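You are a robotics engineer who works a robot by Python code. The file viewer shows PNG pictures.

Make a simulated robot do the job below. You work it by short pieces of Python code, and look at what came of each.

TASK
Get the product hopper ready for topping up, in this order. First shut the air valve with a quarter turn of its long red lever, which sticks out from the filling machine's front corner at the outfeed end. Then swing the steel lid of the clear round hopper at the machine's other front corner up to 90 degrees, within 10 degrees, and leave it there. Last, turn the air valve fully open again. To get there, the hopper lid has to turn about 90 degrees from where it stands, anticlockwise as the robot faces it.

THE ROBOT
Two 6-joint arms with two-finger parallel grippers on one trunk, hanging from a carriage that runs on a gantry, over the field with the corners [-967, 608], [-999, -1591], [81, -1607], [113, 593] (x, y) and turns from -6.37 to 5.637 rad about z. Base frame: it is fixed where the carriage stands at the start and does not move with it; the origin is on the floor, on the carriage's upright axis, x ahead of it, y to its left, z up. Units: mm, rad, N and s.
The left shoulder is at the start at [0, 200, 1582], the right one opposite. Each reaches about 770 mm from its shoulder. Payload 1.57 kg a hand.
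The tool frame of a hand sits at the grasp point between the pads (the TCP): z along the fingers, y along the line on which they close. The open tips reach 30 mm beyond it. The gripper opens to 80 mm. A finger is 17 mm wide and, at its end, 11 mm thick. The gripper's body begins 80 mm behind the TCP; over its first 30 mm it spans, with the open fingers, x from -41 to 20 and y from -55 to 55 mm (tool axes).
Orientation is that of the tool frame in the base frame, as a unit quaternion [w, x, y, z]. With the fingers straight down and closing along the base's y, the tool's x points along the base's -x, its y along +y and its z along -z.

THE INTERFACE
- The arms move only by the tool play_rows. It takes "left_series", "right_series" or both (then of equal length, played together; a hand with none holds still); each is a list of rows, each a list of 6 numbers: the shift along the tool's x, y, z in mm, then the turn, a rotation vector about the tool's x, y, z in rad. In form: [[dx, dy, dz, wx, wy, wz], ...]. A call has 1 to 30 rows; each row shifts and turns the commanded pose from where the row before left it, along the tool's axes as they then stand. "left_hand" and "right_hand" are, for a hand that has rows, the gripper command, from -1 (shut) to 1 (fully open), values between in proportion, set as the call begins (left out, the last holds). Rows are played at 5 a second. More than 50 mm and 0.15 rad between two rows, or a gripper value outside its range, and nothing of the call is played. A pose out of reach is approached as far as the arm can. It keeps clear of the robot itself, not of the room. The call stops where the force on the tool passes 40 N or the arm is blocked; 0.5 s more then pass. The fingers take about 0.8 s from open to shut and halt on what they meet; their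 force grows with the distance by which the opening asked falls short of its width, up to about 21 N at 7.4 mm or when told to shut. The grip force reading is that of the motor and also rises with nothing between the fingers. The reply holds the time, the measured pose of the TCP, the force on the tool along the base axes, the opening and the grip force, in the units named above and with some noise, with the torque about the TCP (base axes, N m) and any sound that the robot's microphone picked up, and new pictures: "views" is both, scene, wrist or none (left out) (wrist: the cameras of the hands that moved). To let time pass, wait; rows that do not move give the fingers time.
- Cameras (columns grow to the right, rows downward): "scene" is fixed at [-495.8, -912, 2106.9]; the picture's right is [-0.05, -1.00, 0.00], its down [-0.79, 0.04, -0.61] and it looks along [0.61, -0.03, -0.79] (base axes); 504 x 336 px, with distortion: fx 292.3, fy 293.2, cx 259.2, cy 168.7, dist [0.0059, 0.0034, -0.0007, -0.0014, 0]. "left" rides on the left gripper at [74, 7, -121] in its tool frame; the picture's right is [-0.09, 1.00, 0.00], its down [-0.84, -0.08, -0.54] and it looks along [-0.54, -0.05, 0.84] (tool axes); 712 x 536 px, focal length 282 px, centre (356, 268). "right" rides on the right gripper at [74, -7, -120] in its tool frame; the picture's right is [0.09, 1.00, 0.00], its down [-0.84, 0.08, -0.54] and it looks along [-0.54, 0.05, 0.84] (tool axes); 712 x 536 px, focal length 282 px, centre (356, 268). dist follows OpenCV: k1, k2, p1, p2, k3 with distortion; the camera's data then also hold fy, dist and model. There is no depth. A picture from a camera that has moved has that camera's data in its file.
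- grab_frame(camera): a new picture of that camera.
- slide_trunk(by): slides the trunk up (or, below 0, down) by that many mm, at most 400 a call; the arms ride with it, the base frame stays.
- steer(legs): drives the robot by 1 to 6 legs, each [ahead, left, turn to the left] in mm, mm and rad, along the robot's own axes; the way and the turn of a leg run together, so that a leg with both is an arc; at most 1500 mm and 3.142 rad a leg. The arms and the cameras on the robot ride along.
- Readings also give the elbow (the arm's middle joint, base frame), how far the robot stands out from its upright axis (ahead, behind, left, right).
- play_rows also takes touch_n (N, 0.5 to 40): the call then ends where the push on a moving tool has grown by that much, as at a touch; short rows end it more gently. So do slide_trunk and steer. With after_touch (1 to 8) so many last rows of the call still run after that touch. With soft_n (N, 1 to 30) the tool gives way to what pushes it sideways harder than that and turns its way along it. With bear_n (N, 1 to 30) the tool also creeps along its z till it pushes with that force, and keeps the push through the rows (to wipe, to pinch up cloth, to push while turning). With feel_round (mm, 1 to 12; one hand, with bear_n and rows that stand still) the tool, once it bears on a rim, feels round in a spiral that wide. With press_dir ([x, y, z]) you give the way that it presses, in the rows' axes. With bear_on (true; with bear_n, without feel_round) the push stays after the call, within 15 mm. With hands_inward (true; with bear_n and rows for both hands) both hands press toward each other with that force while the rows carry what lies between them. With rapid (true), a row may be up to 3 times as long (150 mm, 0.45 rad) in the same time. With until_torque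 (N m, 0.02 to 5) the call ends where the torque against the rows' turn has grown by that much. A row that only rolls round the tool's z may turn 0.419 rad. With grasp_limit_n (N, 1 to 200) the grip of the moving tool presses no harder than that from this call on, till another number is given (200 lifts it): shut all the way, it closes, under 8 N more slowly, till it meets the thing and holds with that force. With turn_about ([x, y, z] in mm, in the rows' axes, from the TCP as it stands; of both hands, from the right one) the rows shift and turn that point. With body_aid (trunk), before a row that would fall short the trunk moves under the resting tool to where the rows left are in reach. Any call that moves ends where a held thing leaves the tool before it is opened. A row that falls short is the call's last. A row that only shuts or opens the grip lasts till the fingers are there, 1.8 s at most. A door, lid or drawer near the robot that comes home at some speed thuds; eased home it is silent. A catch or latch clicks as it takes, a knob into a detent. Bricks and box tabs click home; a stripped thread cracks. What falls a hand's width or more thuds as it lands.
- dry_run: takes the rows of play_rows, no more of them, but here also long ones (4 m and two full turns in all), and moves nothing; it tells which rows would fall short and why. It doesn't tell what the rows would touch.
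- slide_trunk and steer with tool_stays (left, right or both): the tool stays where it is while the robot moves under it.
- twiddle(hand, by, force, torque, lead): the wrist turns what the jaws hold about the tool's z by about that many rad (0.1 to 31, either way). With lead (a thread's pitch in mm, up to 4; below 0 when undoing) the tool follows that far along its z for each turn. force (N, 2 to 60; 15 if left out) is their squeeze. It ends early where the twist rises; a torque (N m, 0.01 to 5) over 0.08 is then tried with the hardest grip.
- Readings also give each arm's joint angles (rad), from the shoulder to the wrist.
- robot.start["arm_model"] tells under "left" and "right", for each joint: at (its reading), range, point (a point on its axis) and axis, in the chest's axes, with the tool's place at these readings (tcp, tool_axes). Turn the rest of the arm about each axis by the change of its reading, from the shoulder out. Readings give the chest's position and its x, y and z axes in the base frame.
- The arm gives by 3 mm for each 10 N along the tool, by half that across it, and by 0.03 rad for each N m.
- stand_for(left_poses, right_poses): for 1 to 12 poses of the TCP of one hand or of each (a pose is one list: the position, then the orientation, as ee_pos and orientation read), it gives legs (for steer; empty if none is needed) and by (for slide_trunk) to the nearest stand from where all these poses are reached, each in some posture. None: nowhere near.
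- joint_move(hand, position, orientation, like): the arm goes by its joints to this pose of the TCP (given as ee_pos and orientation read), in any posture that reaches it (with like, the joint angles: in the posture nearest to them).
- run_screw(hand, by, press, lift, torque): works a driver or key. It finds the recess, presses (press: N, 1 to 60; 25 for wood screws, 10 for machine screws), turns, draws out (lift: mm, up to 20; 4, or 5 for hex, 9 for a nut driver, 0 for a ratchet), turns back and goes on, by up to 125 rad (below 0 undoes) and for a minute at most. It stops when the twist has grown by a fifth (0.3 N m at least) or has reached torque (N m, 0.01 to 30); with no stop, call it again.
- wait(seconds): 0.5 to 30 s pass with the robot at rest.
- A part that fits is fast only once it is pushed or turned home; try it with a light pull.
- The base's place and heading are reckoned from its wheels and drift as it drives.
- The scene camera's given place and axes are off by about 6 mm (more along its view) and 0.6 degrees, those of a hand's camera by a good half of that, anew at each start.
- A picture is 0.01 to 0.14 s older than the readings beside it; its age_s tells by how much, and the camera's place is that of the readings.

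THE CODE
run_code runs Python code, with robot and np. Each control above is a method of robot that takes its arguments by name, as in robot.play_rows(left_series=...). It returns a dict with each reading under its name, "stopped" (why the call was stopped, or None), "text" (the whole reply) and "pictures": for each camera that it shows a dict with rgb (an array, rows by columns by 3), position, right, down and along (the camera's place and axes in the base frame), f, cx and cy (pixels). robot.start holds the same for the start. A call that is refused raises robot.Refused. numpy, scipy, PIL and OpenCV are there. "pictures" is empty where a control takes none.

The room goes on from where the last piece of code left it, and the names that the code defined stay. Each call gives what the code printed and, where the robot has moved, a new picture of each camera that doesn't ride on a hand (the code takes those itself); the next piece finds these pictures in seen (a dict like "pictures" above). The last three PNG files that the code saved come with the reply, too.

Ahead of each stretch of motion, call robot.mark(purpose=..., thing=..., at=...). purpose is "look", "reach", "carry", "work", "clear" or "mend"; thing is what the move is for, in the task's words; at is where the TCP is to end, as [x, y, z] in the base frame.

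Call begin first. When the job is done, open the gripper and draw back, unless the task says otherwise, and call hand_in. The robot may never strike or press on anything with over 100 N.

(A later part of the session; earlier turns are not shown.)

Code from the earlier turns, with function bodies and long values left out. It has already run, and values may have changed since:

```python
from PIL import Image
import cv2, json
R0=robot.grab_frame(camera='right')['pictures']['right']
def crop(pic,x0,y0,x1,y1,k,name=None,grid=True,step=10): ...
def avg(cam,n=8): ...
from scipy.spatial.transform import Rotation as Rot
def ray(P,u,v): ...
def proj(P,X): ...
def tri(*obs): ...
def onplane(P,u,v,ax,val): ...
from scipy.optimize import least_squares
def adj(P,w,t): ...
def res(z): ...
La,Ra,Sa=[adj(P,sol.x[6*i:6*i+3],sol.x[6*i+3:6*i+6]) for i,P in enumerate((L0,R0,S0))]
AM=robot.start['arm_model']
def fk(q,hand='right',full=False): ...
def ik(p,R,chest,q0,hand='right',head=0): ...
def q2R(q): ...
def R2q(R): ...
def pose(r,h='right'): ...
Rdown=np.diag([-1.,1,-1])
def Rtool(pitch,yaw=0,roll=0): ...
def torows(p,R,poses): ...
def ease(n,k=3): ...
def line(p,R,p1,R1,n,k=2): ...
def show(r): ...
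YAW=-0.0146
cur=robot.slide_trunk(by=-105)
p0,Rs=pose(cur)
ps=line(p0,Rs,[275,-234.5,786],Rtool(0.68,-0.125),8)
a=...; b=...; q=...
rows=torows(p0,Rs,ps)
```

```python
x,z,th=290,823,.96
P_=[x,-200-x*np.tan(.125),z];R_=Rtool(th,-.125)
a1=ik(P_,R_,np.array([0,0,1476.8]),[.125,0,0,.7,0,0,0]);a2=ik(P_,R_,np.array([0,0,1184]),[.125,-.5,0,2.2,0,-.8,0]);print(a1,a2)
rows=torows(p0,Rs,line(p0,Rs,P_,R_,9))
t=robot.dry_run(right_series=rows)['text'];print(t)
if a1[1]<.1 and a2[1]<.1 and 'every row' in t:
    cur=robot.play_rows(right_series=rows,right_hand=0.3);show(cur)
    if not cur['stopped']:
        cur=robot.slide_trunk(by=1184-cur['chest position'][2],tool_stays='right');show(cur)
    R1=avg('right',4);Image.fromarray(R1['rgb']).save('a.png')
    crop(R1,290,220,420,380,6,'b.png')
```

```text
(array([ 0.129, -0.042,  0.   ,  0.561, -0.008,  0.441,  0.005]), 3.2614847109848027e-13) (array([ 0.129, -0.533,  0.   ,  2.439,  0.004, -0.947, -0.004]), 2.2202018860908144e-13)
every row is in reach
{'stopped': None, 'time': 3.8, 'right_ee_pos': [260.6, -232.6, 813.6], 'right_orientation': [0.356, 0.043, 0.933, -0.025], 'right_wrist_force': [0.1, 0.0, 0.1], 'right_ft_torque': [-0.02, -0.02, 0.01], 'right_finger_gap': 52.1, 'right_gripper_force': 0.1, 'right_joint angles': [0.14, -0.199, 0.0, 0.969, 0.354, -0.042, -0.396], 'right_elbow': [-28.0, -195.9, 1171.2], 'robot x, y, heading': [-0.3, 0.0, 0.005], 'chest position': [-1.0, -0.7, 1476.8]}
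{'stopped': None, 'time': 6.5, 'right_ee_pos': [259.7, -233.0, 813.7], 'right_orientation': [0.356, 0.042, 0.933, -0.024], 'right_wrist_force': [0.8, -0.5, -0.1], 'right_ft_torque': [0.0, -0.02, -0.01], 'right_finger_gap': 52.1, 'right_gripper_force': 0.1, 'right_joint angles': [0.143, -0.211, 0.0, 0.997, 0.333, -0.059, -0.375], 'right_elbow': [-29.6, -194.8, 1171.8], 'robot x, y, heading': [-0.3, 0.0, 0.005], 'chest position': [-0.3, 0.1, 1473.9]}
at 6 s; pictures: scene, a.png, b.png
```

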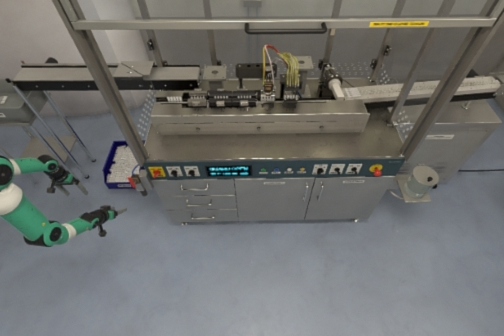

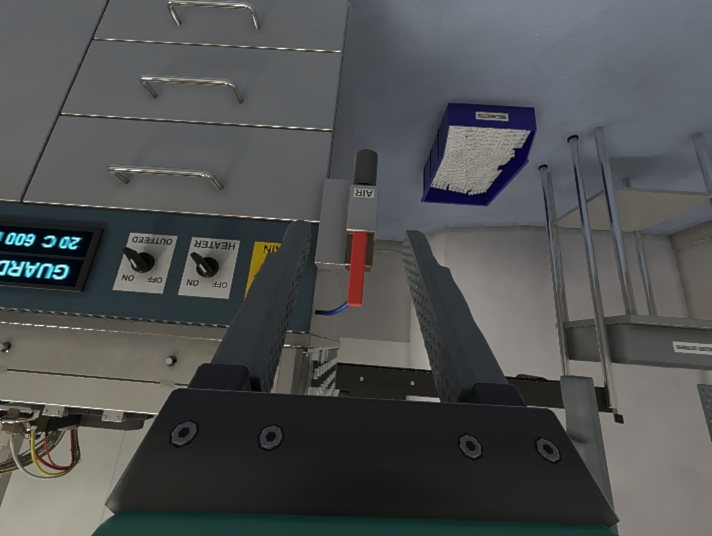

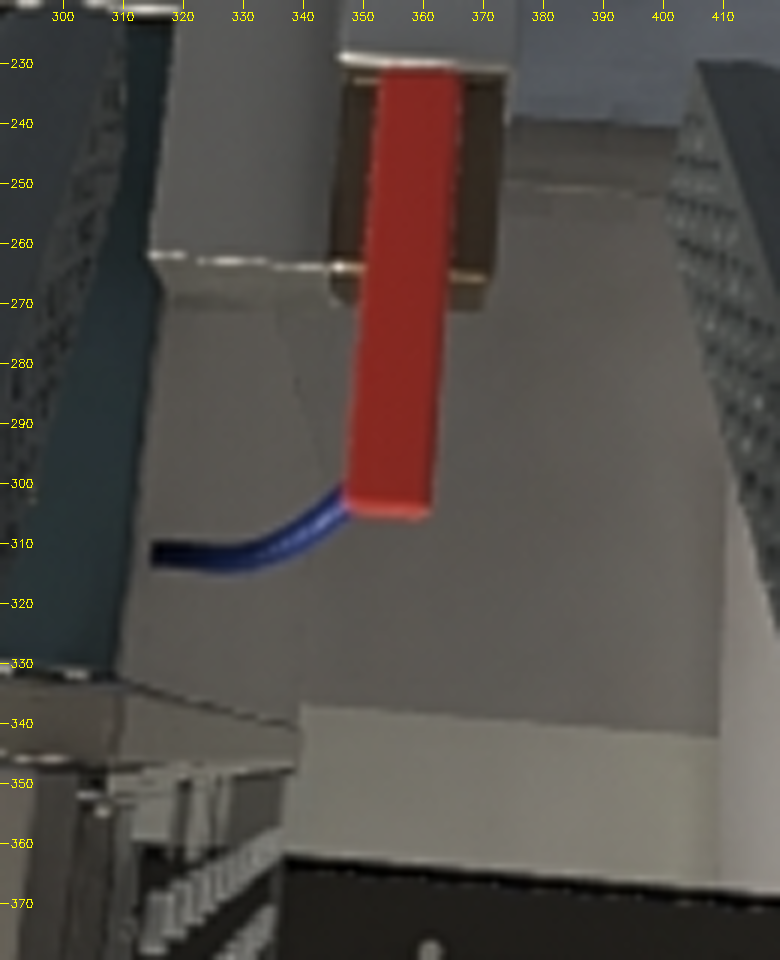

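```python
print(cur['text']); print(cur.keys())
print('bottom',tri((R1,359.5,230.5),(La,244.5,245.5),(Ra,324,361.5)))
print('top',tri((R1,354,303.5),(La,222.5,278)))
```

```text
time: 6.5
left_ee_pos: [331.8, -38.2, 887.3]
left_orientation: [0.01, 0.001, 1.0, -0.007]
left_wrist_force: [-0.6, 0.4, 0.6]
left_ft_torque: [0.02, 0.03, 0.05]
left_finger_gap: 80.2
left_gripper_force: 0.1
left_joint angles: [-0.621, 0.792, 0.0, 0.105, 0.0, -0.873, 0.621]
left_elbow: [193.1, 59.3, 1285.8]
right_ee_pos: [259.7, -233.0, 813.7]
right_orientation: [0.356, 0.042, 0.933, -0.024]
right_wrist_force: [0.8, -0.5, -0.1]
right_ft_torque: [0.0, -0.02, -0.01]
right_finger_gap: 52.1
right_gripper_force: 0.1
right_joint angles: [0.143, -0.211, 0.0, 0.997, 0.333, -0.059, -0.375]
right_elbow: [-29.6, -194.8, 1171.8]
right hand out of reach, approached as far as the arm can: row 1
trunk travel left (down, up): [-474.0, 162.0]
robot x, y, heading: [-0.3, 0.0, 0.005]
stands out: [378.0, 99.0, 288.0, 274.0]
chest position: [-0.3, 0.1, 1473.9]
chest axes: [[1.0, 0.0, 0.0], [0.0, 1.0, 0.0], [0.0, 0.0, 1.0]]
dict_keys(['stopped', 'text', 'time', 'left_ee_pos', 'left_orientation', 'left_wrist_force', 'left_ft_torque', 'left_finger_gap', 'left_gripper_force', 'left_joint angles', 'left_elbow', 'right_ee_pos', 'right_orientation', 'right_wrist_force', 'right_ft_torque', 'right_finger_gap', 'right_gripper_force', 'right_joint angles', 'right_elbow', 'right hand out of reach, approached as far as the arm can', 'trunk travel left (down, up)', 'robot x, y, heading', 'stands out', 'chest position', 'chest axes', 'pictures'])
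bottom (array([ 466.865, -242.225,  710.523]), [0.7, 0.4, 0.9])
top (array([ 467.147, -241.806,  805.434]), [0.7, 0.7])
at 6 s; pictures: none, as the robot has not moved
```

```python
p0,Rs=pose(cur)
for row in ([0,0,0,0,0,0],[0,0,60,0,0,0],[0,0,100,0,0,0],[0,0,200,0,0,0]):
    print(row,robot.dry_run(right_series=[row])['text'])
    for a,b in ((p0,Rs),(np.array(P_),R_)):
        w=a+b@np.array([0,0,row[2]-225.]);print('   excess',np.linalg.norm(w-np.array([0,-199.6,1474]))-539.3)
```

```text
[0, 0, 0, 0, 0, 0] every row is in reach
   excess -34.14429747200569
   excess -6.283154314611011
[0, 0, 60, 0, 0, 0] right hand would fall short: row 1 (row 1: the arm can't take that pose from this posture; short by 49.0 mm and 0.0 rad; the last pose is in reach with the trunk moved by -100.0 mm; with body_aid the robot looks for a place from which the rows are in reach)
   excess 19.07431183523397
   excess 38.84123274308058
[0, 0, 100, 0, 0, 0] right hand would fall short: row 1 (row 1: the arm can't take that pose from this posture; short by 88.0 mm and 0.0 rad; the last pose is in reach with the trunk moved by -100.0 mm; with body_aid the robot looks for a place from which the rows are in reach)
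   excess 55.27121608608343
   excess 70.35085894021904
[0, 0, 200, 0, 0, 0] right hand would fall short: row 1 (row 1: the arm can't take that pose from this posture; short by 188.0 mm and 0.0 rad; the last pose is in reach with the trunk moved by -250.0 mm; with body_aid the robot looks for a place from which the rows are in reach)
   excess 147.611623281785
   excess 152.97262103068329
at 6 s; pictures: scene
```

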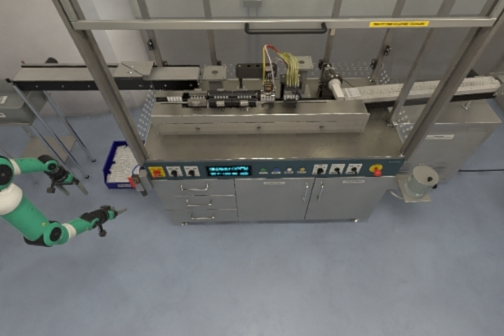

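```python
def show(r):
    print({k:r[k] for k in r if k in('stopped','time','robot x, y, heading','chest position') or k.startswith('right') or not (k.startswith('left_') or k in('text','pictures','chest axes','stands out','trunk travel left (down, up)'))})
for zs in (1270,1255,1240): print(zs,ik(p0,Rs,np.array([0,0,zs]),[.14,-.5,0,2.2,0,-.8,0]))
cur=robot.slide_trunk(by=-220,tool_stays='right');show(cur)
```

```text
1270 (array([ 0.149, -0.534,  0.   ,  2.2  ,  0.03 , -0.937, -0.068]), 1.6373833249825605e-13)
1255 (array([ 0.147, -0.547,  0.   ,  2.253,  0.028, -0.96 , -0.064]), 3.6374922746732254)
1240 (array([ 0.145, -0.567,  0.   ,  2.299,  0.025, -0.96 , -0.06 ]), 9.407556066903421)
{'stopped': None, 'time': 9.9, 'right_ee_pos': [259.5, -232.3, 813.8], 'right_orientation': [0.356, 0.043, 0.933, -0.025], 'right_wrist_force': [-0.2, 0.2, -0.4], 'right_ft_torque': [-0.01, 0.0, 0.01], 'right_finger_gap': 52.1, 'right_gripper_force': 0.0, 'right_joint angles': [0.141, -0.532, 0.0, 2.155, 0.021, -0.894, -0.054], 'right_elbow': [-119.8, -179.9, 1001.4], 'right hand out of reach, approached as far as the arm can': 'row 1', 'robot x, y, heading': [-0.3, 0.0, 0.005], 'chest position': [-0.5, 0.2, 1281.9]}
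at 10 s; pictures: scene
```

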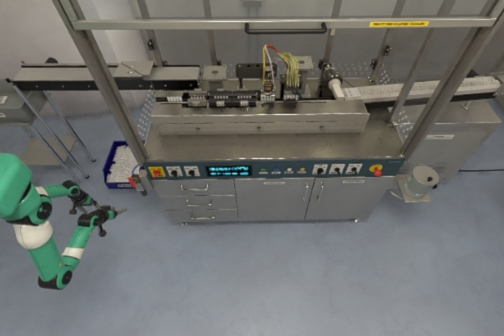

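```python
ch=np.array(cur['chest position'])
Pp=np.array([355,-240.4,785.]);RH=Rtool(np.pi/2,YAW)
qg,e=ik(Pp,RH,ch,[.3,-.2,0,.9,-.4,.9,.2]);print(qg,e)
q0=np.array(cur['right_joint angles'])
path=[fk(q0+(qg-q0)*s)[0]+ch for s in np.linspace(0,1,7)];print(np.array(path))
if e<.1 and max(a[0] for a in path)<390:
    cur=robot.joint_move(hand='right',position=list(Pp),orientation=R2q(RH),like=list(qg));show(cur)
    if not cur['stopped']:
        cur=robot.slide_trunk(by=1178-cur['chest position'][2],tool_stays='right');show(cur)
    R2=avg('right',4);Image.fromarray(R2['rgb']).save('a.png')
    L2=avg('left',4);Image.fromarray(L2['rgb']).save('b.png')
```

```text
[ 0.281 -0.121  0.     0.89  -0.363  0.836  0.25 ] 1.150979457574592e-13
[[ 259.023 -232.523  815.051]
 [ 292.894 -253.67   797.473]
 [ 319.596 -267.878  785.595]
 [ 339.431 -273.422  778.763]
 [ 352.282 -269.891  776.41 ]
 [ 357.669 -258.188  778.365]
 [ 355.    -240.4    785.   ]]
{'stopped': None, 'time': 12.6, 'right_ee_pos': [355.6, -241.0, 786.0], 'right_orientation': [0.708, 0.005, 0.707, -0.003], 'right_wrist_force': [0.4, 1.0, 0.2], 'right_ft_torque': [0.03, 0.03, -0.01], 'right_finger_gap': 52.1, 'right_gripper_force': 0.2, 'right_joint angles': [0.284, -0.124, 0.0, 0.894, -0.368, 0.836, 0.257], 'right_elbow': [-0.7, -200.7, 978.6], 'robot x, y, heading': [-0.3, 0.0, 0.005], 'chest position': [-0.5, 0.2, 1281.9]}
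{'stopped': None, 'time': 14.9, 'right_ee_pos': [355.9, -240.9, 786.3], 'right_orientation': [0.707, 0.005, 0.707, -0.004], 'right_wrist_force': [0.8, -1.3, 1.0], 'right_ft_torque': [0.01, 0.01, 0.02], 'right_finger_gap': 52.1, 'right_gripper_force': 0.1, 'right_joint angles': [0.283, -0.377, 0.0, 1.662, -0.771, 0.391, 0.735], 'right_elbow': [-79.0, -178.8, 884.5], 'robot x, y, heading': [-0.3, 0.0, 0.005], 'chest position': [-0.8, 0.2, 1178.5]}
at 15 s; pictures: scene, a.png, b.png
```

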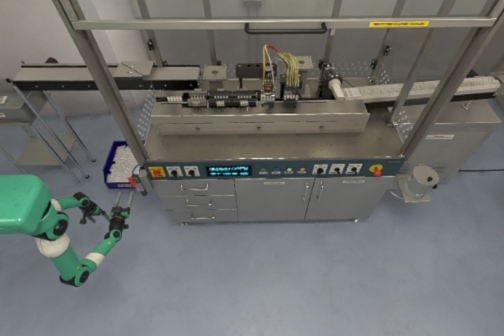

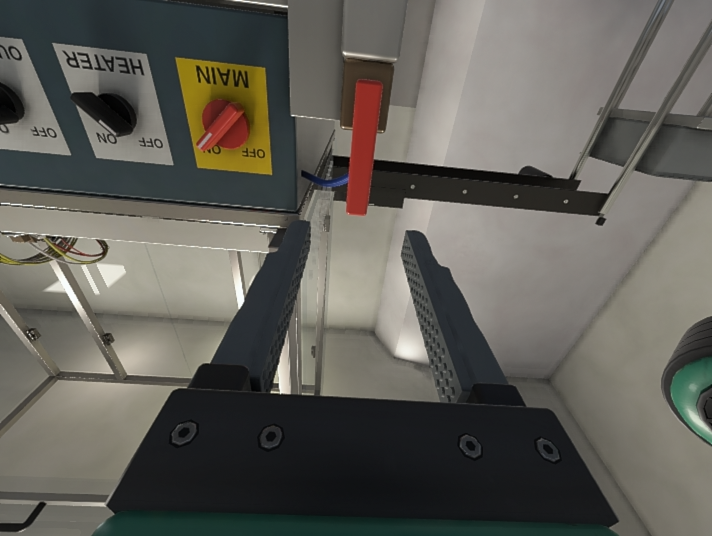

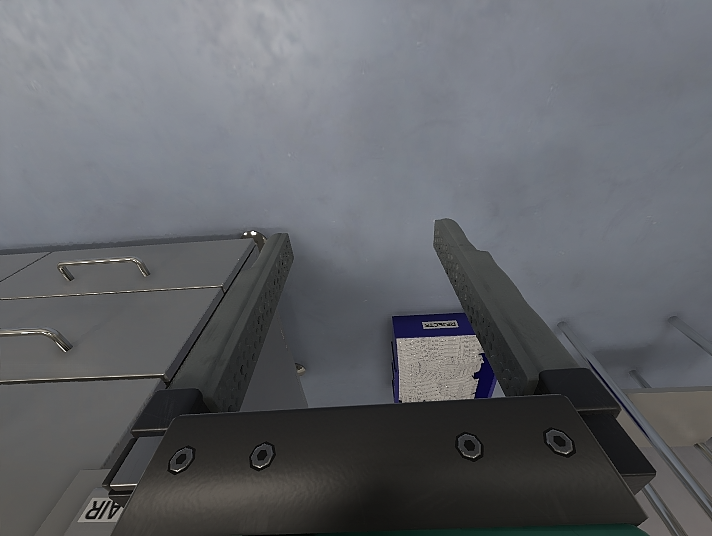

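```python
crop(R2,280,40,430,230,6,'a.png')
def redmask(P):
    a=P['rgb'].astype(float);return ((a[...,0]>a[...,1]*1.8)&(a[...,0]>a[...,2]*1.8)&(a[...,0]>80)).astype(np.uint8)
def lever_on_plane(P,seed,x=467):
    n,lab=cv2.connectedComponents(redmask(P));m=lab==lab[seed[1],seed[0]]
    vs,us=np.nonzero(m);X=np.array([onplane(P,u,v,0,x) for u,v in zip(us,vs)])
    rect=cv2.minAreaRect(X[:,1:].astype(np.float32));c=X[:,1:].mean(0);w,V=np.linalg.eigh(np.cov((X[:,1:]-c).T));d=V[:,1]
    return rect,np.degrees(np.arctan2(d[0],d[1])),X[:,1:].min(0),X[:,1:].max(0)
print(lever_on_plane(R2,(363,150)));print(lever_on_plane(R1,(357,270)))
print(tri((R2,369.5,80.5),(R1,359.5,230.5),(R0,324,361.5)),tri((R2,369.5,80.5),(R1,359.5,230.5),(La,244.5,245.5)))
print(tri((R2,356.5,214),(R1,354,303.5),(La,222.5,278)))
print(cur['left_ee_pos'],cur['left_elbow'])
```

```text
(((-242.09043884277344, 756.7238159179688), (19.284414291381836, 98.33402252197266), 0.15537390112876892), np.float64(-0.3017909993277693), array([-251.777,  707.566]), array([-232.327,  805.882]))
(((-242.48760986328125, 759.8558349609375), (96.28234100341797, 19.062976837158203), 89.74969482421875), np.float64(0.25059696282295946), array([-252.213,  711.684]), array([-233.094,  808.017]))
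(array([ 469.643, -243.02 ,  708.204]), [1.6, 0.7, 1.6]) (array([ 467.633, -242.416,  708.739]), [1.3, 1.1, 0.5])
(array([ 467.052, -241.69 ,  805.506]), [0.2, 0.7, 0.6])
[332.2, -38.4, 592.0] [195.0, 58.7, 990.6]
at 15 s; pictures: a.png
```

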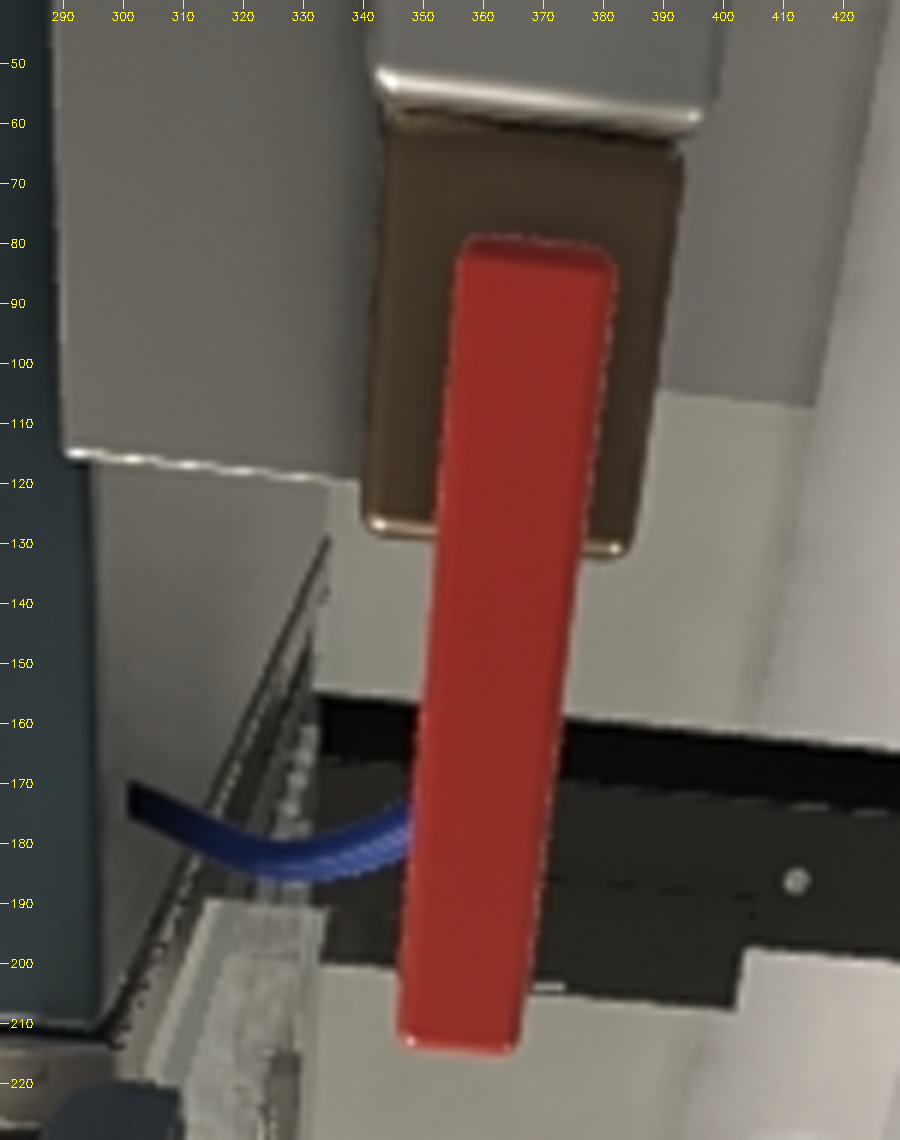

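```python
a=tri((R2,362.5,129),(R1,358,265));print(a)
xb=a[0][0]
print(onplane(R2,362.5,131,0,xb),onplane(R2,368.5,61.5,0,xb),onplane(R2,369.5,84,0,467.5),tri((R2,291,115),(R1,314.5,262)))
p0,Rs=pose(cur)
G=np.array([456,-242.2,786.])
rows=torows(p0,Rs,line(p0,Rs,G,RH,7))
cur=robot.play_rows(right_series=rows,right_hand=0.05);show(cur)
R3=avg('right',2);print(lever_on_plane(R3,(363,150)))
Image.fromarray(R3['rgb']).save('a.png')
```

```text
(array([ 513.099, -242.855,  743.589]), [0.4, 0.4])
[ 513.099 -242.282  745.137] [ 513.099 -242.709  694.612] [ 467.5   -241.322  709.819] (array([ 526.688, -308.835,  739.615]), [0.1, 0.1])
{'stopped': None, 'time': 16.7, 'right_ee_pos': [453.6, -242.0, 784.3], 'right_orientation': [0.708, 0.006, 0.706, -0.004], 'right_wrist_force': [0.4, 0.4, -0.7], 'right_ft_torque': [0.01, -0.01, -0.01], 'right_finger_gap': 42.0, 'right_gripper_force': 0.0, 'right_joint angles': [0.169, -0.07, 0.0, 1.395, -0.569, 0.293, 0.552], 'right_elbow': [14.3, -200.5, 872.6], "right joints allow a turn about the tool's z of": [2.443, -3.491], 'robot x, y, heading': [-0.3, 0.0, 0.005], 'chest position': [-0.7, 0.2, 1178.5]}
(((-240.45042419433594, 757.6158447265625), (18.614233016967773, 100.01568603515625), 0.5067579746246338), np.float64(-0.3837582241509797), array([-249.69 ,  707.563]), array([-230.784,  807.61 ]))
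at 17 s; pictures: scene, a.png
```

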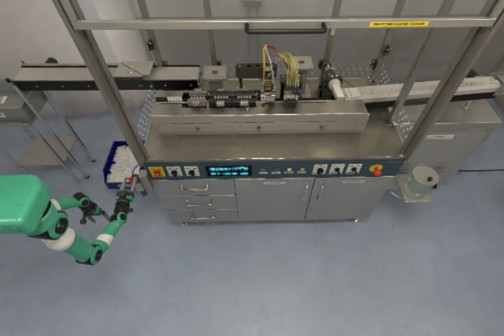

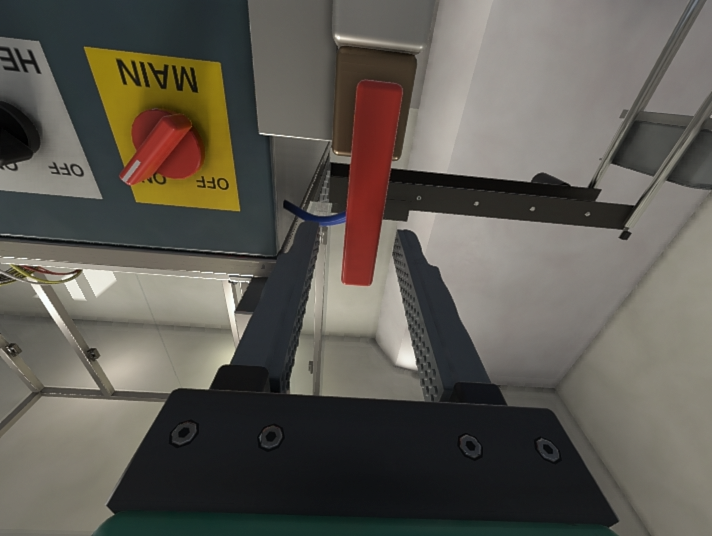

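```python
print(tri((R2,356.5,214),(R1,354,303.5),(R3,356.5,285)))
cur=robot.play_rows(right_series=[[0]*6],right_hand=-1);show(cur)
NX=np.array([np.cos(YAW),np.sin(YAW),0])
def arc(p,R,c,axis,angs):
    out=[]
    for a in angs:
        Q=Rot.from_rotvec(np.array(axis)*a).as_matrix();out.append((c+Q@(p-c),Q@R))
    return out
pg,Rg=pose(cur)
PIV=np.array([pg[0],-241.6,720.])
print(robot.dry_run(right_series=torows(pg,Rg,arc(pg,Rg,PIV,NX,ease(14)*np.pi/2)))['text'])
print(robot.dry_run(right_series=torows(pg,Rg,arc(pg,Rg,PIV,NX,-ease(14)*np.pi/2)))['text'])
```

```text
(array([ 464.755, -241.378,  805.698]), [1.0, 1.0, 1.3])
{'stopped': None, 'time': 17.7, 'right_ee_pos': [453.3, -240.0, 783.8], 'right_orientation': [0.708, 0.005, 0.706, -0.004], 'right_wrist_force': [0.3, 4.0, 0.0], 'right_mean force': [0.49, 1.71, 0.04], 'right_ft_torque': [-0.06, -0.04, -0.02], 'right_finger_gap': 17.7, 'right_gripper_force': 21.1, 'right_joint angles': [0.166, -0.068, 0.0, 1.393, -0.564, 0.29, 0.545], 'right_elbow': [14.7, -203.8, 872.7], "right joints allow a turn about the tool's z of": [2.443, -3.491], 'robot x, y, heading': [-0.3, 0.0, 0.005], 'chest position': [-0.6, 1.4, 1176.9]}
every row is in reach
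every row is in reach
at 18 s; pictures: scene
```

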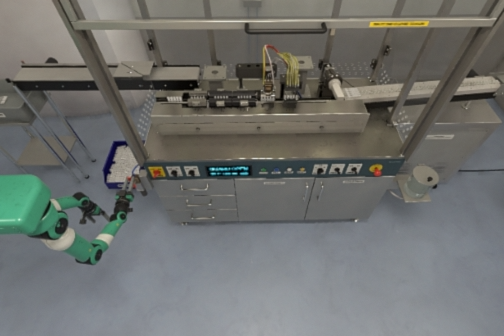

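```python
PIV=np.array([pg[0],-240.2,720.])
end=arc(pg,Rg,PIV,NX,[np.pi/2])[0][0]
robot.mark(purpose='work',thing='red lever of the air valve',at=[float(v) for v in end])
rows=torows(pg,Rg,arc(pg,Rg,PIV,NX,[.02,.045,.075,.11,.15,.2,.26,.32]))
cur=robot.play_rows(right_series=rows,touch_n=14);show(cur)
R4=avg('right',2);Image.fromarray(R4['rgb']).save('a.png');print(lever_on_plane(R4,(368,150),464))
```

```text
{'stopped': "stopped in row 6 (right hand): the force on the tool changed by as much as was asked; the commanded pose now lies on the row's line, as far along as the tool got", 'time': 19.5, 'right_ee_pos': [455.1, -240.3, 782.9], 'right_orientation': [0.706, 0.031, 0.707, 0.026], 'right_wrist_force': [0.7, 9.5, -0.5], 'right_ft_torque': [-0.32, 0.03, 0.03], 'right_finger_gap': 19.0, 'right_gripper_force': 21.6, 'right_joint angles': [0.18, -0.066, 0.0, 1.395, -0.634, 0.295, 0.691], 'right_elbow': [14.7, -203.8, 872.7], "right joints allow a turn about the tool's z of": [2.269, -3.665], 'robot x, y, heading': [-0.3, -0.1, 0.005], 'chest position': [-0.4, 2.6, 1178.7], 'stopped in row 6 (right hand)': "the force on the tool changed by as much as was asked; the commanded pose now lies on the row's line, as far along as the tool got"}
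(((-240.69712829589844, 755.7366943359375), (18.26181983947754, 97.09473419189453), 0.5762413740158081), np.float64(-0.22129458240311406), array([-249.448,  707.256]), array([-231.138,  804.233]))
at 19 s; pictures: scene, a.png
```

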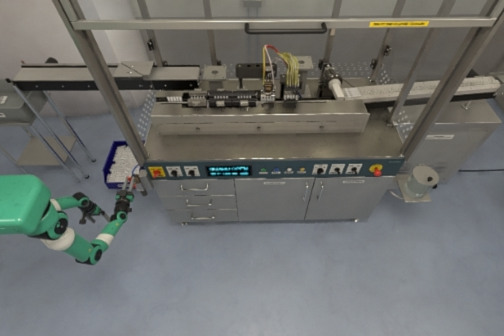

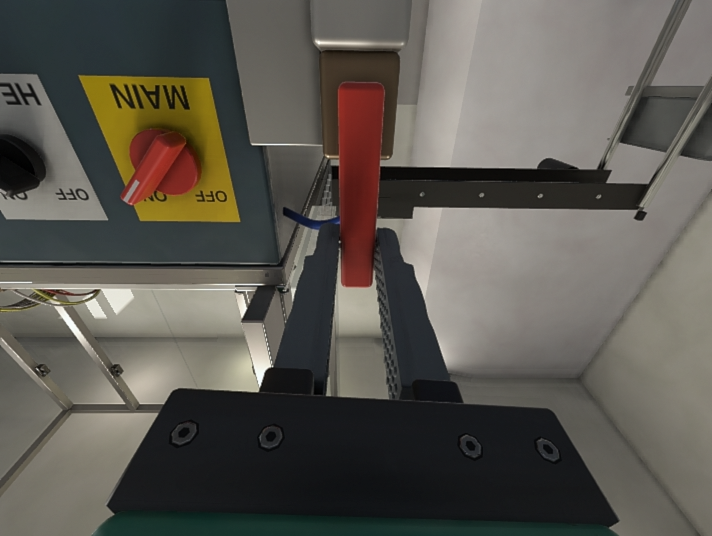

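```python
end=arc(pg,Rg,PIV,NX,[-np.pi/2])[0][0]
robot.mark(purpose='work',thing='red lever of the air valve',at=[float(v) for v in end])
def ang(r):
    p,R=pose(r);return dict(roll=round(float(np.degrees(Rot.from_matrix(R@RH.T).as_rotvec()@NX)),1),pos=round(float(np.degrees(np.arctan2(-(p[1]-PIV[1]),p[2]-PIV[2]))),1),rad=round(float(np.linalg.norm((p-PIV)[1:])),1))
rows=torows(pg,Rg,arc(pg,Rg,PIV,NX,-np.arange(1,8)*.065))
cur=robot.play_rows(right_series=rows,touch_n=24);show(cur);print(ang(cur))
R4=avg('right',2);Image.fromarray(R4['rgb']).save('a.png');print(lever_on_plane(R4,(368,150),464))
```

```text
{'stopped': None, 'time': 21.5, 'right_ee_pos': [453.9, -218.5, 780.0], 'right_orientation': [0.695, -0.122, 0.696, -0.129], 'right_wrist_force': [-0.7, -2.2, -0.2], 'right_ft_torque': [0.18, -0.09, -0.07], 'right_finger_gap': 18.0, 'right_gripper_force': 20.7, 'right_joint angles': [0.065, -0.07, 0.0, 1.377, -0.192, 0.271, -0.171], 'right_elbow': [11.4, -198.4, 872.4], "right joints allow a turn about the tool's z of": [3.142, -2.793], 'robot x, y, heading': [-0.3, 0.0, 0.005], 'chest position': [-1.0, -0.3, 1177.2]}
{'roll': -20.5, 'pos': -19.9, 'rad': 63.8}
(((-228.6702423095703, 753.6000366210938), (97.35722351074219, 18.552980422973633), 69.98301696777344), np.float64(20.40880791570447), array([-253.039,  705.646]), array([-204.767,  801.662]))
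at 22 s; pictures: scene, a.png
```

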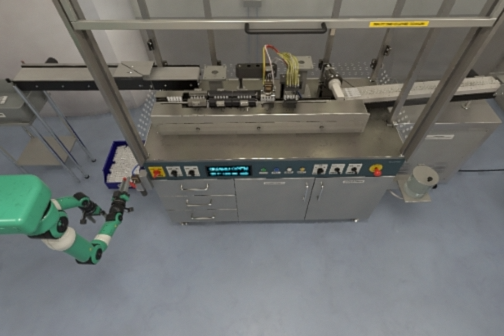

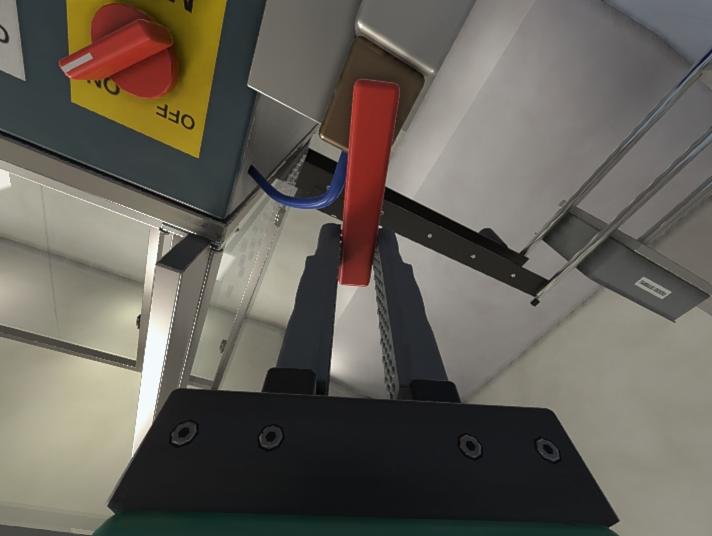

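```python
rem=np.radians(93-21.3)
angs=np.r_[np.linspace(0,rem-.12,12)[1:],rem-.08,rem-.04,rem]
rows=torows(pg,Rg,arc(pg,Rg,PIV,NX,-angs))
cur=robot.play_rows(right_series=rows,touch_n=11);show(cur);print(ang(cur))
R4=avg('right',2);Image.fromarray(R4['rgb']).save('a.png');print(lever_on_plane(R4,(368,150),464))
```

```text
{'stopped': "stopped in row 14 (right hand): the force on the tool changed by as much as was asked; the commanded pose now lies on the row's line, as far along as the tool got", 'time': 26.2, 'right_ee_pos': [455.3, -176.3, 720.4], 'right_orientation': [-0.495, 0.499, -0.501, 0.506], 'right_wrist_force': [1.9, -2.6, 1.1], 'right_ft_torque': [0.2, -0.01, -0.08], 'right_finger_gap': 18.0, 'right_gripper_force': 20.7, 'right_joint angles': [-0.113, 0.068, 0.0, 0.916, 0.22, 0.599, -1.763], 'right_elbow': [55.1, -195.7, 876.7], "right joints allow a turn about the tool's z of": [4.712, -1.222], 'robot x, y, heading': [-0.2, 0.0, 0.005], 'chest position': [-0.5, -0.3, 1177.0], 'stopped in row 14 (right hand)': "the force on the tool changed by as much as was asked; the commanded pose now lies on the row's line, as far along as the tool got"}
{'roll': -90.5, 'pos': -89.6, 'rad': 63.9}
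(((-217.24978637695312, 719.6841430664062), (73.7813949584961, 18.276363372802734), 0.5483545064926147), np.float64(-90.7152811208899), array([-254.143,  710.226]), array([-180.343,  728.686]))
at 26 s; pictures: scene, a.png
```

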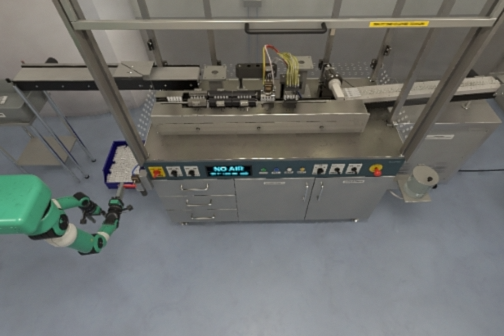

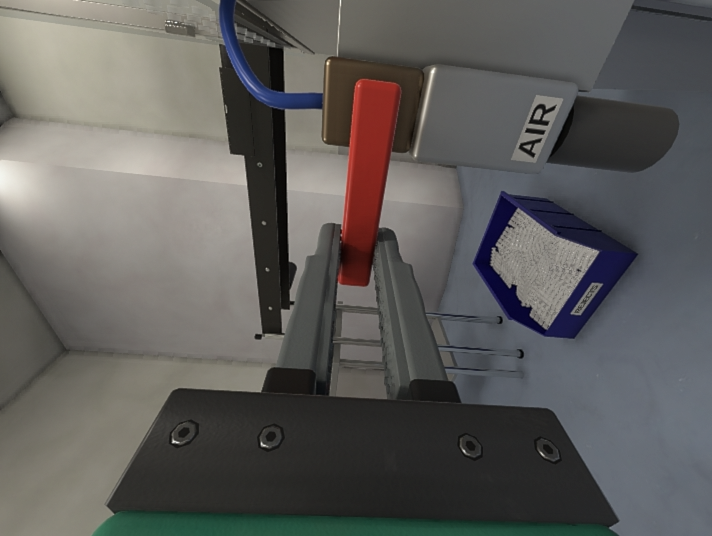

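```python
p_shut,R_shut=pose(cur);q_shut=np.array(cur['right_joint angles'])
S1=avg('scene');crop(S1,360,0,504,220,5,'a.png');crop(S1,195,155,265,185,14,'b.png')
HY=np.array([-np.sin(YAW),np.cos(YAW),0])
def lidposes(K,H,psi,a0,a1,angs,off=17):
    out=[]
    for t in angs:
        Q=Rot.from_rotvec(HY*t).as_matrix();al=a0+(a1-a0)*t/(np.pi/2)
        R=Q@Rtool(np.pi/2-al,YAW+psi);k=H+Q@(K-H);out.append((k-off*R[:,2],R))
    return out
rg=np.array(AM['right']['range'])
def chk(ps,ch,q,head=0):
    qs=[];E=0
    for a,b in ps:
        q,e=ik(a,b,np.array(ch,float),q,head=head);qs.append(q);E=max(E,e)
    qs=np.array(qs);idx=[0,1,3,4,5,6]
    return qs,E,np.minimum(qs-rg[:,0],rg[:,1]-qs)[:,idx].min(0)
K=np.array([378,-1877,825.]);H=np.array([488,-1879,800.])
for bx in (20,65):
  for zs in (1177,1260):
    for psi in (.35,.55,.75):
      for a0,a1 in ((.35,.0),(.17,.17)):
        qs,E,m=chk(lidposes(K,H,psi,a0,a1,np.linspace(0,np.pi/2,7)),[bx,-1595,zs],[.9,0,0,1.6,-1.4,1.3,1.2])
        print(bx,zs,psi,a0,a1,round(E,1),m,qs[-1])
```

```text
20 1177 0.35 0.35 0.0 37.0 [1.036 0.969 0.356 0.09  0.    0.031] [ 0.328  1.166  0.     0.748 -2.772  2.007  2.969]
20 1177 0.35 0.17 0.17 36.8 [0.986 0.777 0.216 0.014 0.    0.045] [ 0.304  1.387  0.     0.251 -2.848  1.853  2.88 ]
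20 1177 0.55 0.35 0.0 25.7 [0.983 0.928 0.47  0.261 0.    0.086] [ 0.406  1.237  0.     0.505 -2.602  1.919  2.893]
20 1177 0.55 0.17 0.17 31.3 [0.939 0.808 0.216 0.186 0.    0.106] [ 0.378  1.356  0.     0.251 -2.676  1.869  2.829]
20 1177 0.75 0.35 0.0 19.1 [0.975 0.863 0.216 0.41  0.    0.177] [ 0.472  1.301  0.     0.251 -2.453  1.824  2.782]
20 1177 0.75 0.17 0.17 34.8 [0.938 0.849 0.216 0.351 0.    0.212] [ 0.443  1.315  0.     0.251 -2.512  1.887  2.79 ]
20 1260 0.35 0.35 0.0 0.0 [1.036 0.977 0.573 0.061 0.042 0.095] [ 0.328  1.073  0.     0.608 -2.802  1.781  2.883]
20 1260 0.35 0.17 0.17 20.0 [0.986 0.925 0.216 0.002 0.017 0.123] [ 0.304  1.239  0.     0.251 -2.86   1.681  2.837]
20 1260 0.55 0.35 0.0 7.5 [0.983 0.966 0.216 0.226 0.082 0.184] [ 0.405  1.198  0.     0.251 -2.637  1.637  2.743]
20 1260 0.55 0.17 0.17 32.1 [0.939 0.952 0.216 0.164 0.051 0.236] [ 0.377  1.213  0.     0.251 -2.699  1.703  2.763]
20 1260 0.75 0.35 0.0 23.0 [0.975 1.007 0.216 0.384 0.089 0.312] [ 0.471  1.157  0.     0.251 -2.478  1.664  2.69 ]
20 1260 0.75 0.17 0.17 46.6 [0.938 0.987 0.216 0.316 0.065 0.296] [ 0.441  1.177  0.     0.251 -2.546  1.728  2.706]
65 1177 0.35 0.35 0.0 64.9 [0.855 0.877 0.219 0.088 0.    0.   ] [ 0.357  1.228  0.     0.561 -2.774  2.007  2.901]
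65 1177 0.35 0.17 0.17 70.8 [0.796 0.843 0.221 0.019 0.    0.036] [ 0.328  1.321  0.     0.366 -2.843  2.007  2.873]
65 1177 0.55 0.35 0.0 56.4 [0.831 0.955 0.408 0.273 0.    0.   ] [ 0.438  1.209  0.     0.521 -2.589  2.007  2.865]
65 1177 0.55 0.17 0.17 55.7 [0.783 0.86  0.295 0.19  0.    0.073] [ 0.406  1.305  0.     0.33  -2.672  2.007  2.819]
65 1177 0.75 0.35 0.0 47.3 [0.848 0.981 0.44  0.44  0.    0.068] [ 0.507  1.183  0.     0.475 -2.422  2.007  2.832]
65 1177 0.75 0.17 0.17 49.5 [0.808 0.868 0.216 0.343 0.    0.141] [ 0.473  1.296  0.     0.251 -2.52   1.989  2.754]
65 1260 0.35 0.35 0.0 18.4 [0.855 0.889 0.448 0.092 0.    0.064] [ 0.36   0.855  0.     1.053 -2.771  2.007  2.938]
65 1260 0.35 0.17 0.17 28.9 [0.796 0.915 0.464 0.017 0.    0.124] [ 0.33   1.039  0.     0.669 -2.845  1.971  2.876]
65 1260 0.55 0.35 0.0 13.0 [0.831 1.035 0.636 0.267 0.    0.111] [ 0.442  0.893  0.     0.905 -2.595  1.985  2.891]
65 1260 0.55 0.17 0.17 21.1 [0.783 0.972 0.216 0.157 0.    0.215] [ 0.407  1.192  0.     0.251 -2.705  1.797  2.728]
65 1260 0.75 0.35 0.0 5.8 [0.848 1.125 0.433 0.395 0.    0.249] [ 0.51   1.039  0.     0.468 -2.468  1.852  2.723]
65 1260 0.75 0.17 0.17 20.9 [0.808 1.01  0.216 0.305 0.    0.337] [ 0.474  1.154  0.     0.251 -2.557  1.824  2.665]
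at 26 s; pictures: a.png, b.png
```

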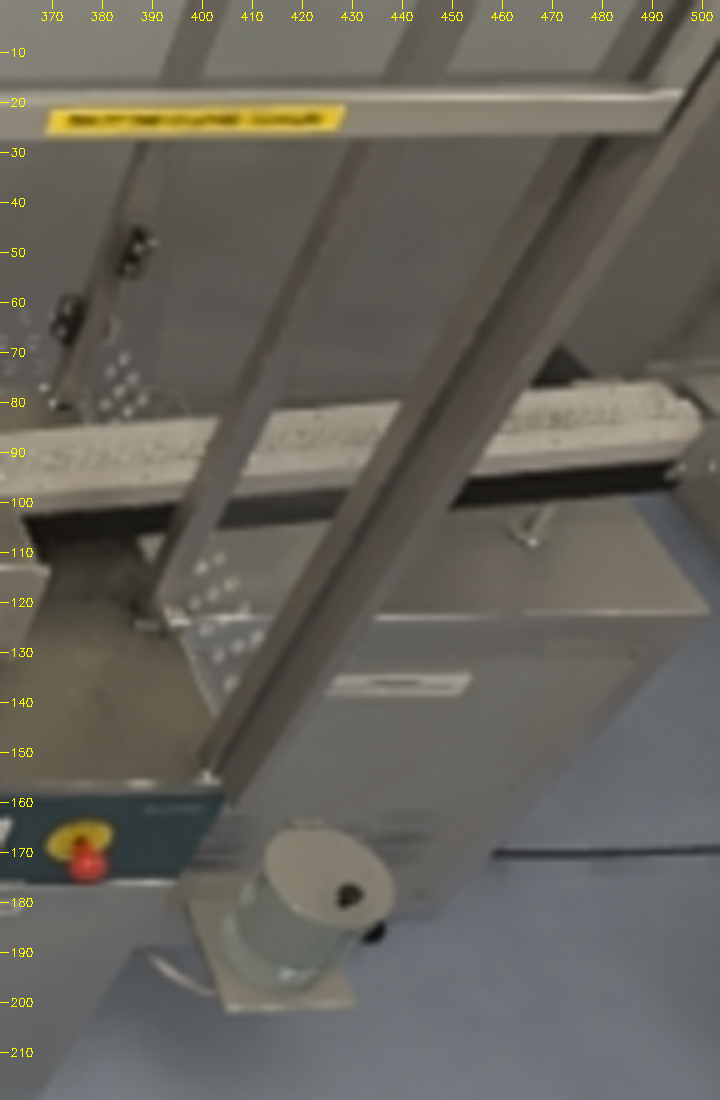

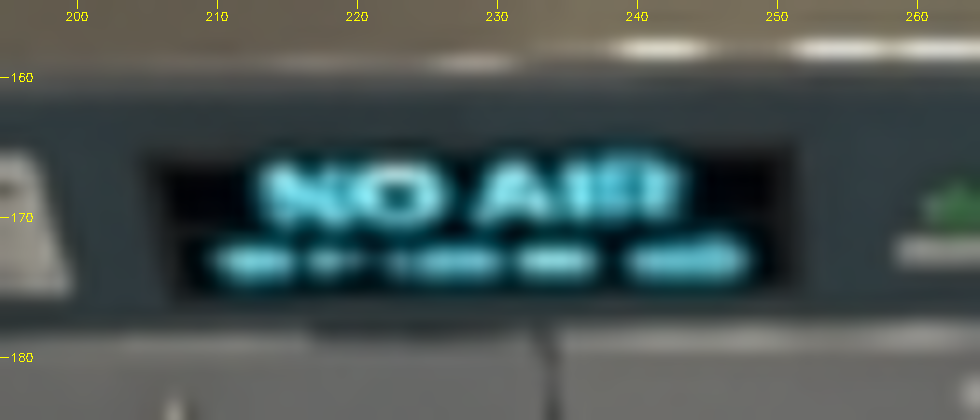

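```python
for bx in (40,70):
  for zs in (1290,1340,1390):
    for psi in (.4,.6):
      for a0,a1 in ((.6,.0),(.6,-.12)):
        qs,E,m=chk(lidposes(K,H,psi,a0,a1,np.linspace(0,np.pi/2,7)),[bx,-1600,zs],[.9,0,0,1.6,-1.4,1.3,1.2])
        print(bx,zs,psi,a0,a1,round(E,1),m,qs[0][[0,1,3,4,5,6]],qs[-1][[0,1,3,4,5,6]])
```

```text
40 1290 0.4 0.6 0.0 0.0 [1.083 0.975 0.634 0.108 0.059 0.131] [ 0.784 -0.177  1.786 -2.22   1.266  1.838] [ 0.353  0.946  0.737 -2.754  1.804  2.871]
40 1290 0.4 0.6 -0.12 0.0 [1.083 0.975 0.633 0.153 0.102 0.078] [ 0.784 -0.177  1.786 -2.22   1.266  1.838] [ 0.372  0.794  1.044 -2.709  1.837  2.924]
40 1290 0.6 0.6 0.0 4.3 [1.037 1.038 0.216 0.264 0.067 0.254] [ 0.831 -0.051  1.66  -2.18   1.466  1.691] [ 0.43   1.126  0.251 -2.599  1.619  2.69 ]
40 1290 0.6 0.6 -0.12 0.0 [1.037 1.101 0.742 0.327 0.114 0.173] [ 0.831 -0.051  1.66  -2.18   1.466  1.691] [ 0.452  0.877  0.777 -2.536  1.769  2.829]
40 1340 0.4 0.6 0.0 0.9 [1.083 1.01  0.216 0.099 0.226 0.225] [ 0.784 -0.142  1.538 -2.153  1.142  1.651] [ 0.353  1.07   0.251 -2.764  1.465  2.736]
40 1340 0.4 0.6 -0.12 0.0 [1.083 1.01  0.81  0.138 0.264 0.163] [ 0.784 -0.142  1.538 -2.153  1.142  1.651] [ 0.372  0.788  0.844 -2.724  1.65   2.839]
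40 1340 0.6 0.6 0.0 16.6 [1.037 1.125 0.216 0.26  0.219 0.355] [ 0.831 -0.015  1.405 -2.149  1.342  1.506] [ 0.428  1.039  0.251 -2.603  1.499  2.647]
40 1340 0.6 0.6 -0.12 0.7 [1.037 1.137 0.216 0.318 0.261 0.35 ] [ 0.831 -0.015  1.405 -2.149  1.342  1.506] [ 0.452  1.02   0.251 -2.544  1.449  2.613]
40 1390 0.4 0.6 0.0 15.3 [1.083 1.086 0.216 0.101 0.41  0.296] [ 0.784 -0.066  1.228 -2.045  1.024  1.423] [ 0.35   0.981  0.251 -2.761  1.329  2.706]
40 1390 0.4 0.6 -0.12 0.0 [1.083 1.086 0.354 0.149 0.449 0.303] [ 0.784 -0.066  1.228 -2.045  1.024  1.423] [ 0.372  0.902  0.389 -2.713  1.338  2.699]
40 1390 0.6 0.6 0.0 31.7 [1.037 1.209 0.216 0.259 0.397 0.394] [ 0.831  0.071  1.069 -2.084  1.212  1.282] [ 0.423  0.955  0.251 -2.604  1.371  2.608]
40 1390 0.6 0.6 -0.12 16.6 [1.037 1.223 0.216 0.322 0.429 0.433] [ 0.831  0.071  1.069 -2.084  1.212  1.282] [ 0.447  0.934  0.251 -2.541  1.318  2.569]
70 1290 0.4 0.6 0.0 5.8 [0.975 0.91  0.542 0.126 0.    0.086] [ 0.893 -0.242  1.843 -2.197  1.348  1.764] [ 0.375  0.792  1.054 -2.736  1.963  2.916]
70 1290 0.4 0.6 -0.12 0.0 [0.975 0.91  0.545 0.169 0.025 0.05 ] [ 0.893 -0.242  1.843 -2.197  1.348  1.764] [ 0.396  0.68   1.269 -2.693  1.948  2.952]
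70 1290 0.6 0.6 0.0 1.1 [0.942 1.038 0.73  0.289 0.    0.181] [ 0.925 -0.114  1.726 -2.173  1.544  1.639] [ 0.456  0.875  0.788 -2.573  1.892  2.821]
70 1290 0.6 0.6 -0.12 0.0 [0.942 1.038 0.735 0.348 0.043 0.11 ] [ 0.925 -0.114  1.726 -2.173  1.544  1.639] [ 0.48   0.735  1.063 -2.515  1.903  2.892]
70 1340 0.4 0.6 0.0 0.0 [0.975 0.945 0.719 0.102 0.135 0.167] [ 0.893 -0.207  1.597 -2.146  1.228  1.583] [ 0.375  0.784  0.859 -2.76   1.776  2.835]
70 1340 0.4 0.6 -0.12 0.0 [0.975 0.945 0.726 0.146 0.186 0.132] [ 0.893 -0.207  1.597 -2.146  1.228  1.583] [ 0.396  0.651  1.112 -2.717  1.779  2.87 ]
70 1340 0.6 0.6 0.0 0.1 [0.942 1.073 0.216 0.257 0.143 0.338] [ 0.925 -0.079  1.475 -2.157  1.423  1.459] [ 0.456  1.022  0.251 -2.606  1.559  2.615]
70 1340 0.6 0.6 -0.12 0.0 [0.942 1.073 0.806 0.317 0.19  0.238] [ 0.925 -0.079  1.475 -2.157  1.423  1.459] [ 0.48   0.741  0.841 -2.546  1.725  2.764]
70 1390 0.4 0.6 0.0 0.0 [0.975 1.02  0.411 0.095 0.318 0.284] [ 0.893 -0.132  1.296 -2.063  1.113  1.372] [ 0.375  0.879  0.446 -2.767  1.48   2.718]
70 1390 0.4 0.6 -0.12 0.0 [0.975 1.02  0.837 0.136 0.364 0.224] [ 0.893 -0.132  1.296 -2.063  1.113  1.372] [ 0.396  0.666  0.872 -2.726  1.574  2.778]
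70 1390 0.6 0.6 0.0 15.6 [0.942 1.152 0.216 0.255 0.31  0.427] [ 0.925  0.     1.154 -2.113  1.294  1.251] [ 0.452  0.938  0.251 -2.607  1.428  2.575]
70 1390 0.6 0.6 -0.12 0.7 [0.942 1.152 0.216 0.321 0.351 0.457] [ 0.925  0.     1.154 -2.113  1.294  1.251] [ 0.48   0.916  0.251 -2.542  1.378  2.531]
at 26 s; pictures: none, as the robot has not moved
```

```python
def sm(x):x=np.clip(x,0,1);return x*x*(3-2*x)
def bez(P,s):
    P=[np.array(a,float) for a in P]
    while len(P)>1:P=[a+(b-a)*s for a,b in zip(P,P[1:])]
    return P[0]
PT=np.array([222,-320,735.]);PSI=.45;A0=.5
def retreat(s):
    p=bez([p_shut,p_shut-NX*130,[270,-290,730],PT],s)
    u=np.clip((s-.1)/.9,0,1);v=.5*u+.5*sm(u)
    R=Rtool(np.pi/2-A0*sm((s-.35)/.65),YAW+PSI*v,-np.pi/2*(1-v))
    dR=Rot.from_matrix(R_shut@Rtool(np.pi/2,YAW,-np.pi/2).T).as_rotvec()
    return p,Rot.from_rotvec(dR*(1-v)).as_matrix()@R
ps=[retreat(s) for s in ease(20)]
qs,E,m=chk(ps,cur['chest position'],q_shut);print(qs,E)
rows=[[0]*6]*2+torows(p_shut,R_shut,ps);r=np.array(rows);print(np.linalg.norm(r[:,:3],axis=1).max(),np.linalg.norm(r[:,3:],axis=1).max())
print(np.array([a for a,b in ps]))
print(robot.dry_run(right_series=rows)['text'])
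```

```text
[[-0.117  0.047  0.     0.95   0.236  0.588 -1.777]
 [-0.121  0.005  0.     1.001  0.246  0.58  -1.787]
 [-0.122 -0.053  0.     1.068  0.252  0.571 -1.793]
 [-0.097 -0.123  0.     1.143  0.182  0.559 -1.687]
 [-0.041 -0.185  0.     1.204  0.037  0.553 -1.488]
 [ 0.047 -0.239  0.     1.253 -0.177  0.565 -1.215]
 [ 0.172 -0.283  0.     1.29  -0.445  0.612 -0.889]
 [ 0.336 -0.315  0.     1.321 -0.731  0.701 -0.548]
 [ 0.525 -0.342  0.     1.372 -1.021  0.815 -0.205]
 [ 0.718 -0.359  0.     1.437 -1.279  0.952  0.109]
 [ 0.888 -0.364  0.     1.508 -1.487  1.096  0.382]
 [ 1.021 -0.357  0.     1.577 -1.649  1.231  0.619]
 [ 1.118 -0.341  0.     1.641 -1.775  1.349  0.827]
 [ 1.186 -0.317  0.     1.695 -1.874  1.451  1.009]
 [ 1.234 -0.29   0.     1.738 -1.952  1.541  1.164]
 [ 1.271 -0.262  0.     1.768 -2.011  1.619  1.292]
 [ 1.305 -0.235  0.     1.785 -2.052  1.687  1.389]
 [ 1.331 -0.216  0.     1.788 -2.071  1.732  1.44 ]
 [ 1.35  -0.205  0.     1.785 -2.078  1.76   1.463]
 [ 1.361 -0.2    0.     1.782 -2.08   1.774  1.471]] 2.0762681632048636e-11
20.412659338844083 0.14255919035349826
[[ 449.614 -176.292  720.406]
 [ 438.526 -176.717  720.455]
 [ 422.59  -178.402  720.614]
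 [ 402.584 -182.44   720.978]
 [ 383.922 -188.296  721.497]
 [ 366.523 -195.724  722.155]
 [ 350.304 -204.476  722.934]
 [ 335.183 -214.302  723.817]
 [ 321.077 -224.956  724.786]
 [ 307.905 -236.188  725.825]
 [ 295.584 -247.752  726.916]
 [ 284.032 -259.399  728.041]
 [ 273.166 -270.881  729.183]
 [ 262.904 -281.95   730.326]
 [ 253.165 -292.358  731.451]
 [ 243.865 -301.857  732.541]
 [ 234.923 -310.199  733.579]
 [ 228.401 -315.547  734.313]
 [ 224.123 -318.622  734.776]
 [ 222.    -320.     735.   ]]
every row is in reach
at 26 s; pictures: scene
```

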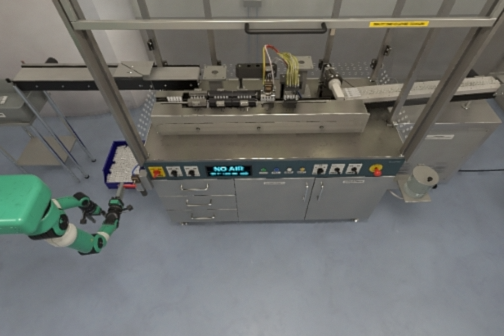

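```python
robot.mark(purpose='clear',thing='red lever of the air valve',at=[float(v) for v in PT])
cur=robot.play_rows(right_series=[[0]*6]+rows,right_hand=0.3);show(cur);print(cur['stands out'],cur['left_ee_pos'])
R5=avg('right',2);Image.fromarray(R5['rgb']).save('a.png')
u=proj(R5,[464,-210,720])[0];print(u,lever_on_plane(R5,(int(u[0]),int(u[1])),465))
```

```text
{'stopped': None, 'time': 31.8, 'right_ee_pos': [221.8, -321.0, 735.8], 'right_orientation': [0.495, -0.186, 0.841, 0.114], 'right_wrist_force': [0.1, 0.3, 0.1], 'right_ft_torque': [0.01, -0.03, -0.01], 'right_finger_gap': 51.8, 'right_gripper_force': 0.0, 'right_joint angles': [1.36, -0.192, 0.0, 1.778, -2.086, 1.782, 1.478], 'right_elbow': [-5.8, -174.9, 873.6], "right joints allow a turn about the tool's z of": [1.396, -4.363], 'robot x, y, heading': [-0.3, 0.0, 0.005], 'chest position': [-0.9, 0.1, 1177.2]}
[378.0, 94.0, 288.0, 454.0] [331.0, -39.5, 591.5]
[346.242 242.155] (((-207.87741088867188, 720.3065795898438), (19.42352867126465, 97.73495483398438), 88.54239654541016), np.float64(-89.82252558643697), array([-256.649,  711.596]), array([-159.028,  731.104]))
at 32 s; pictures: scene, a.png
```

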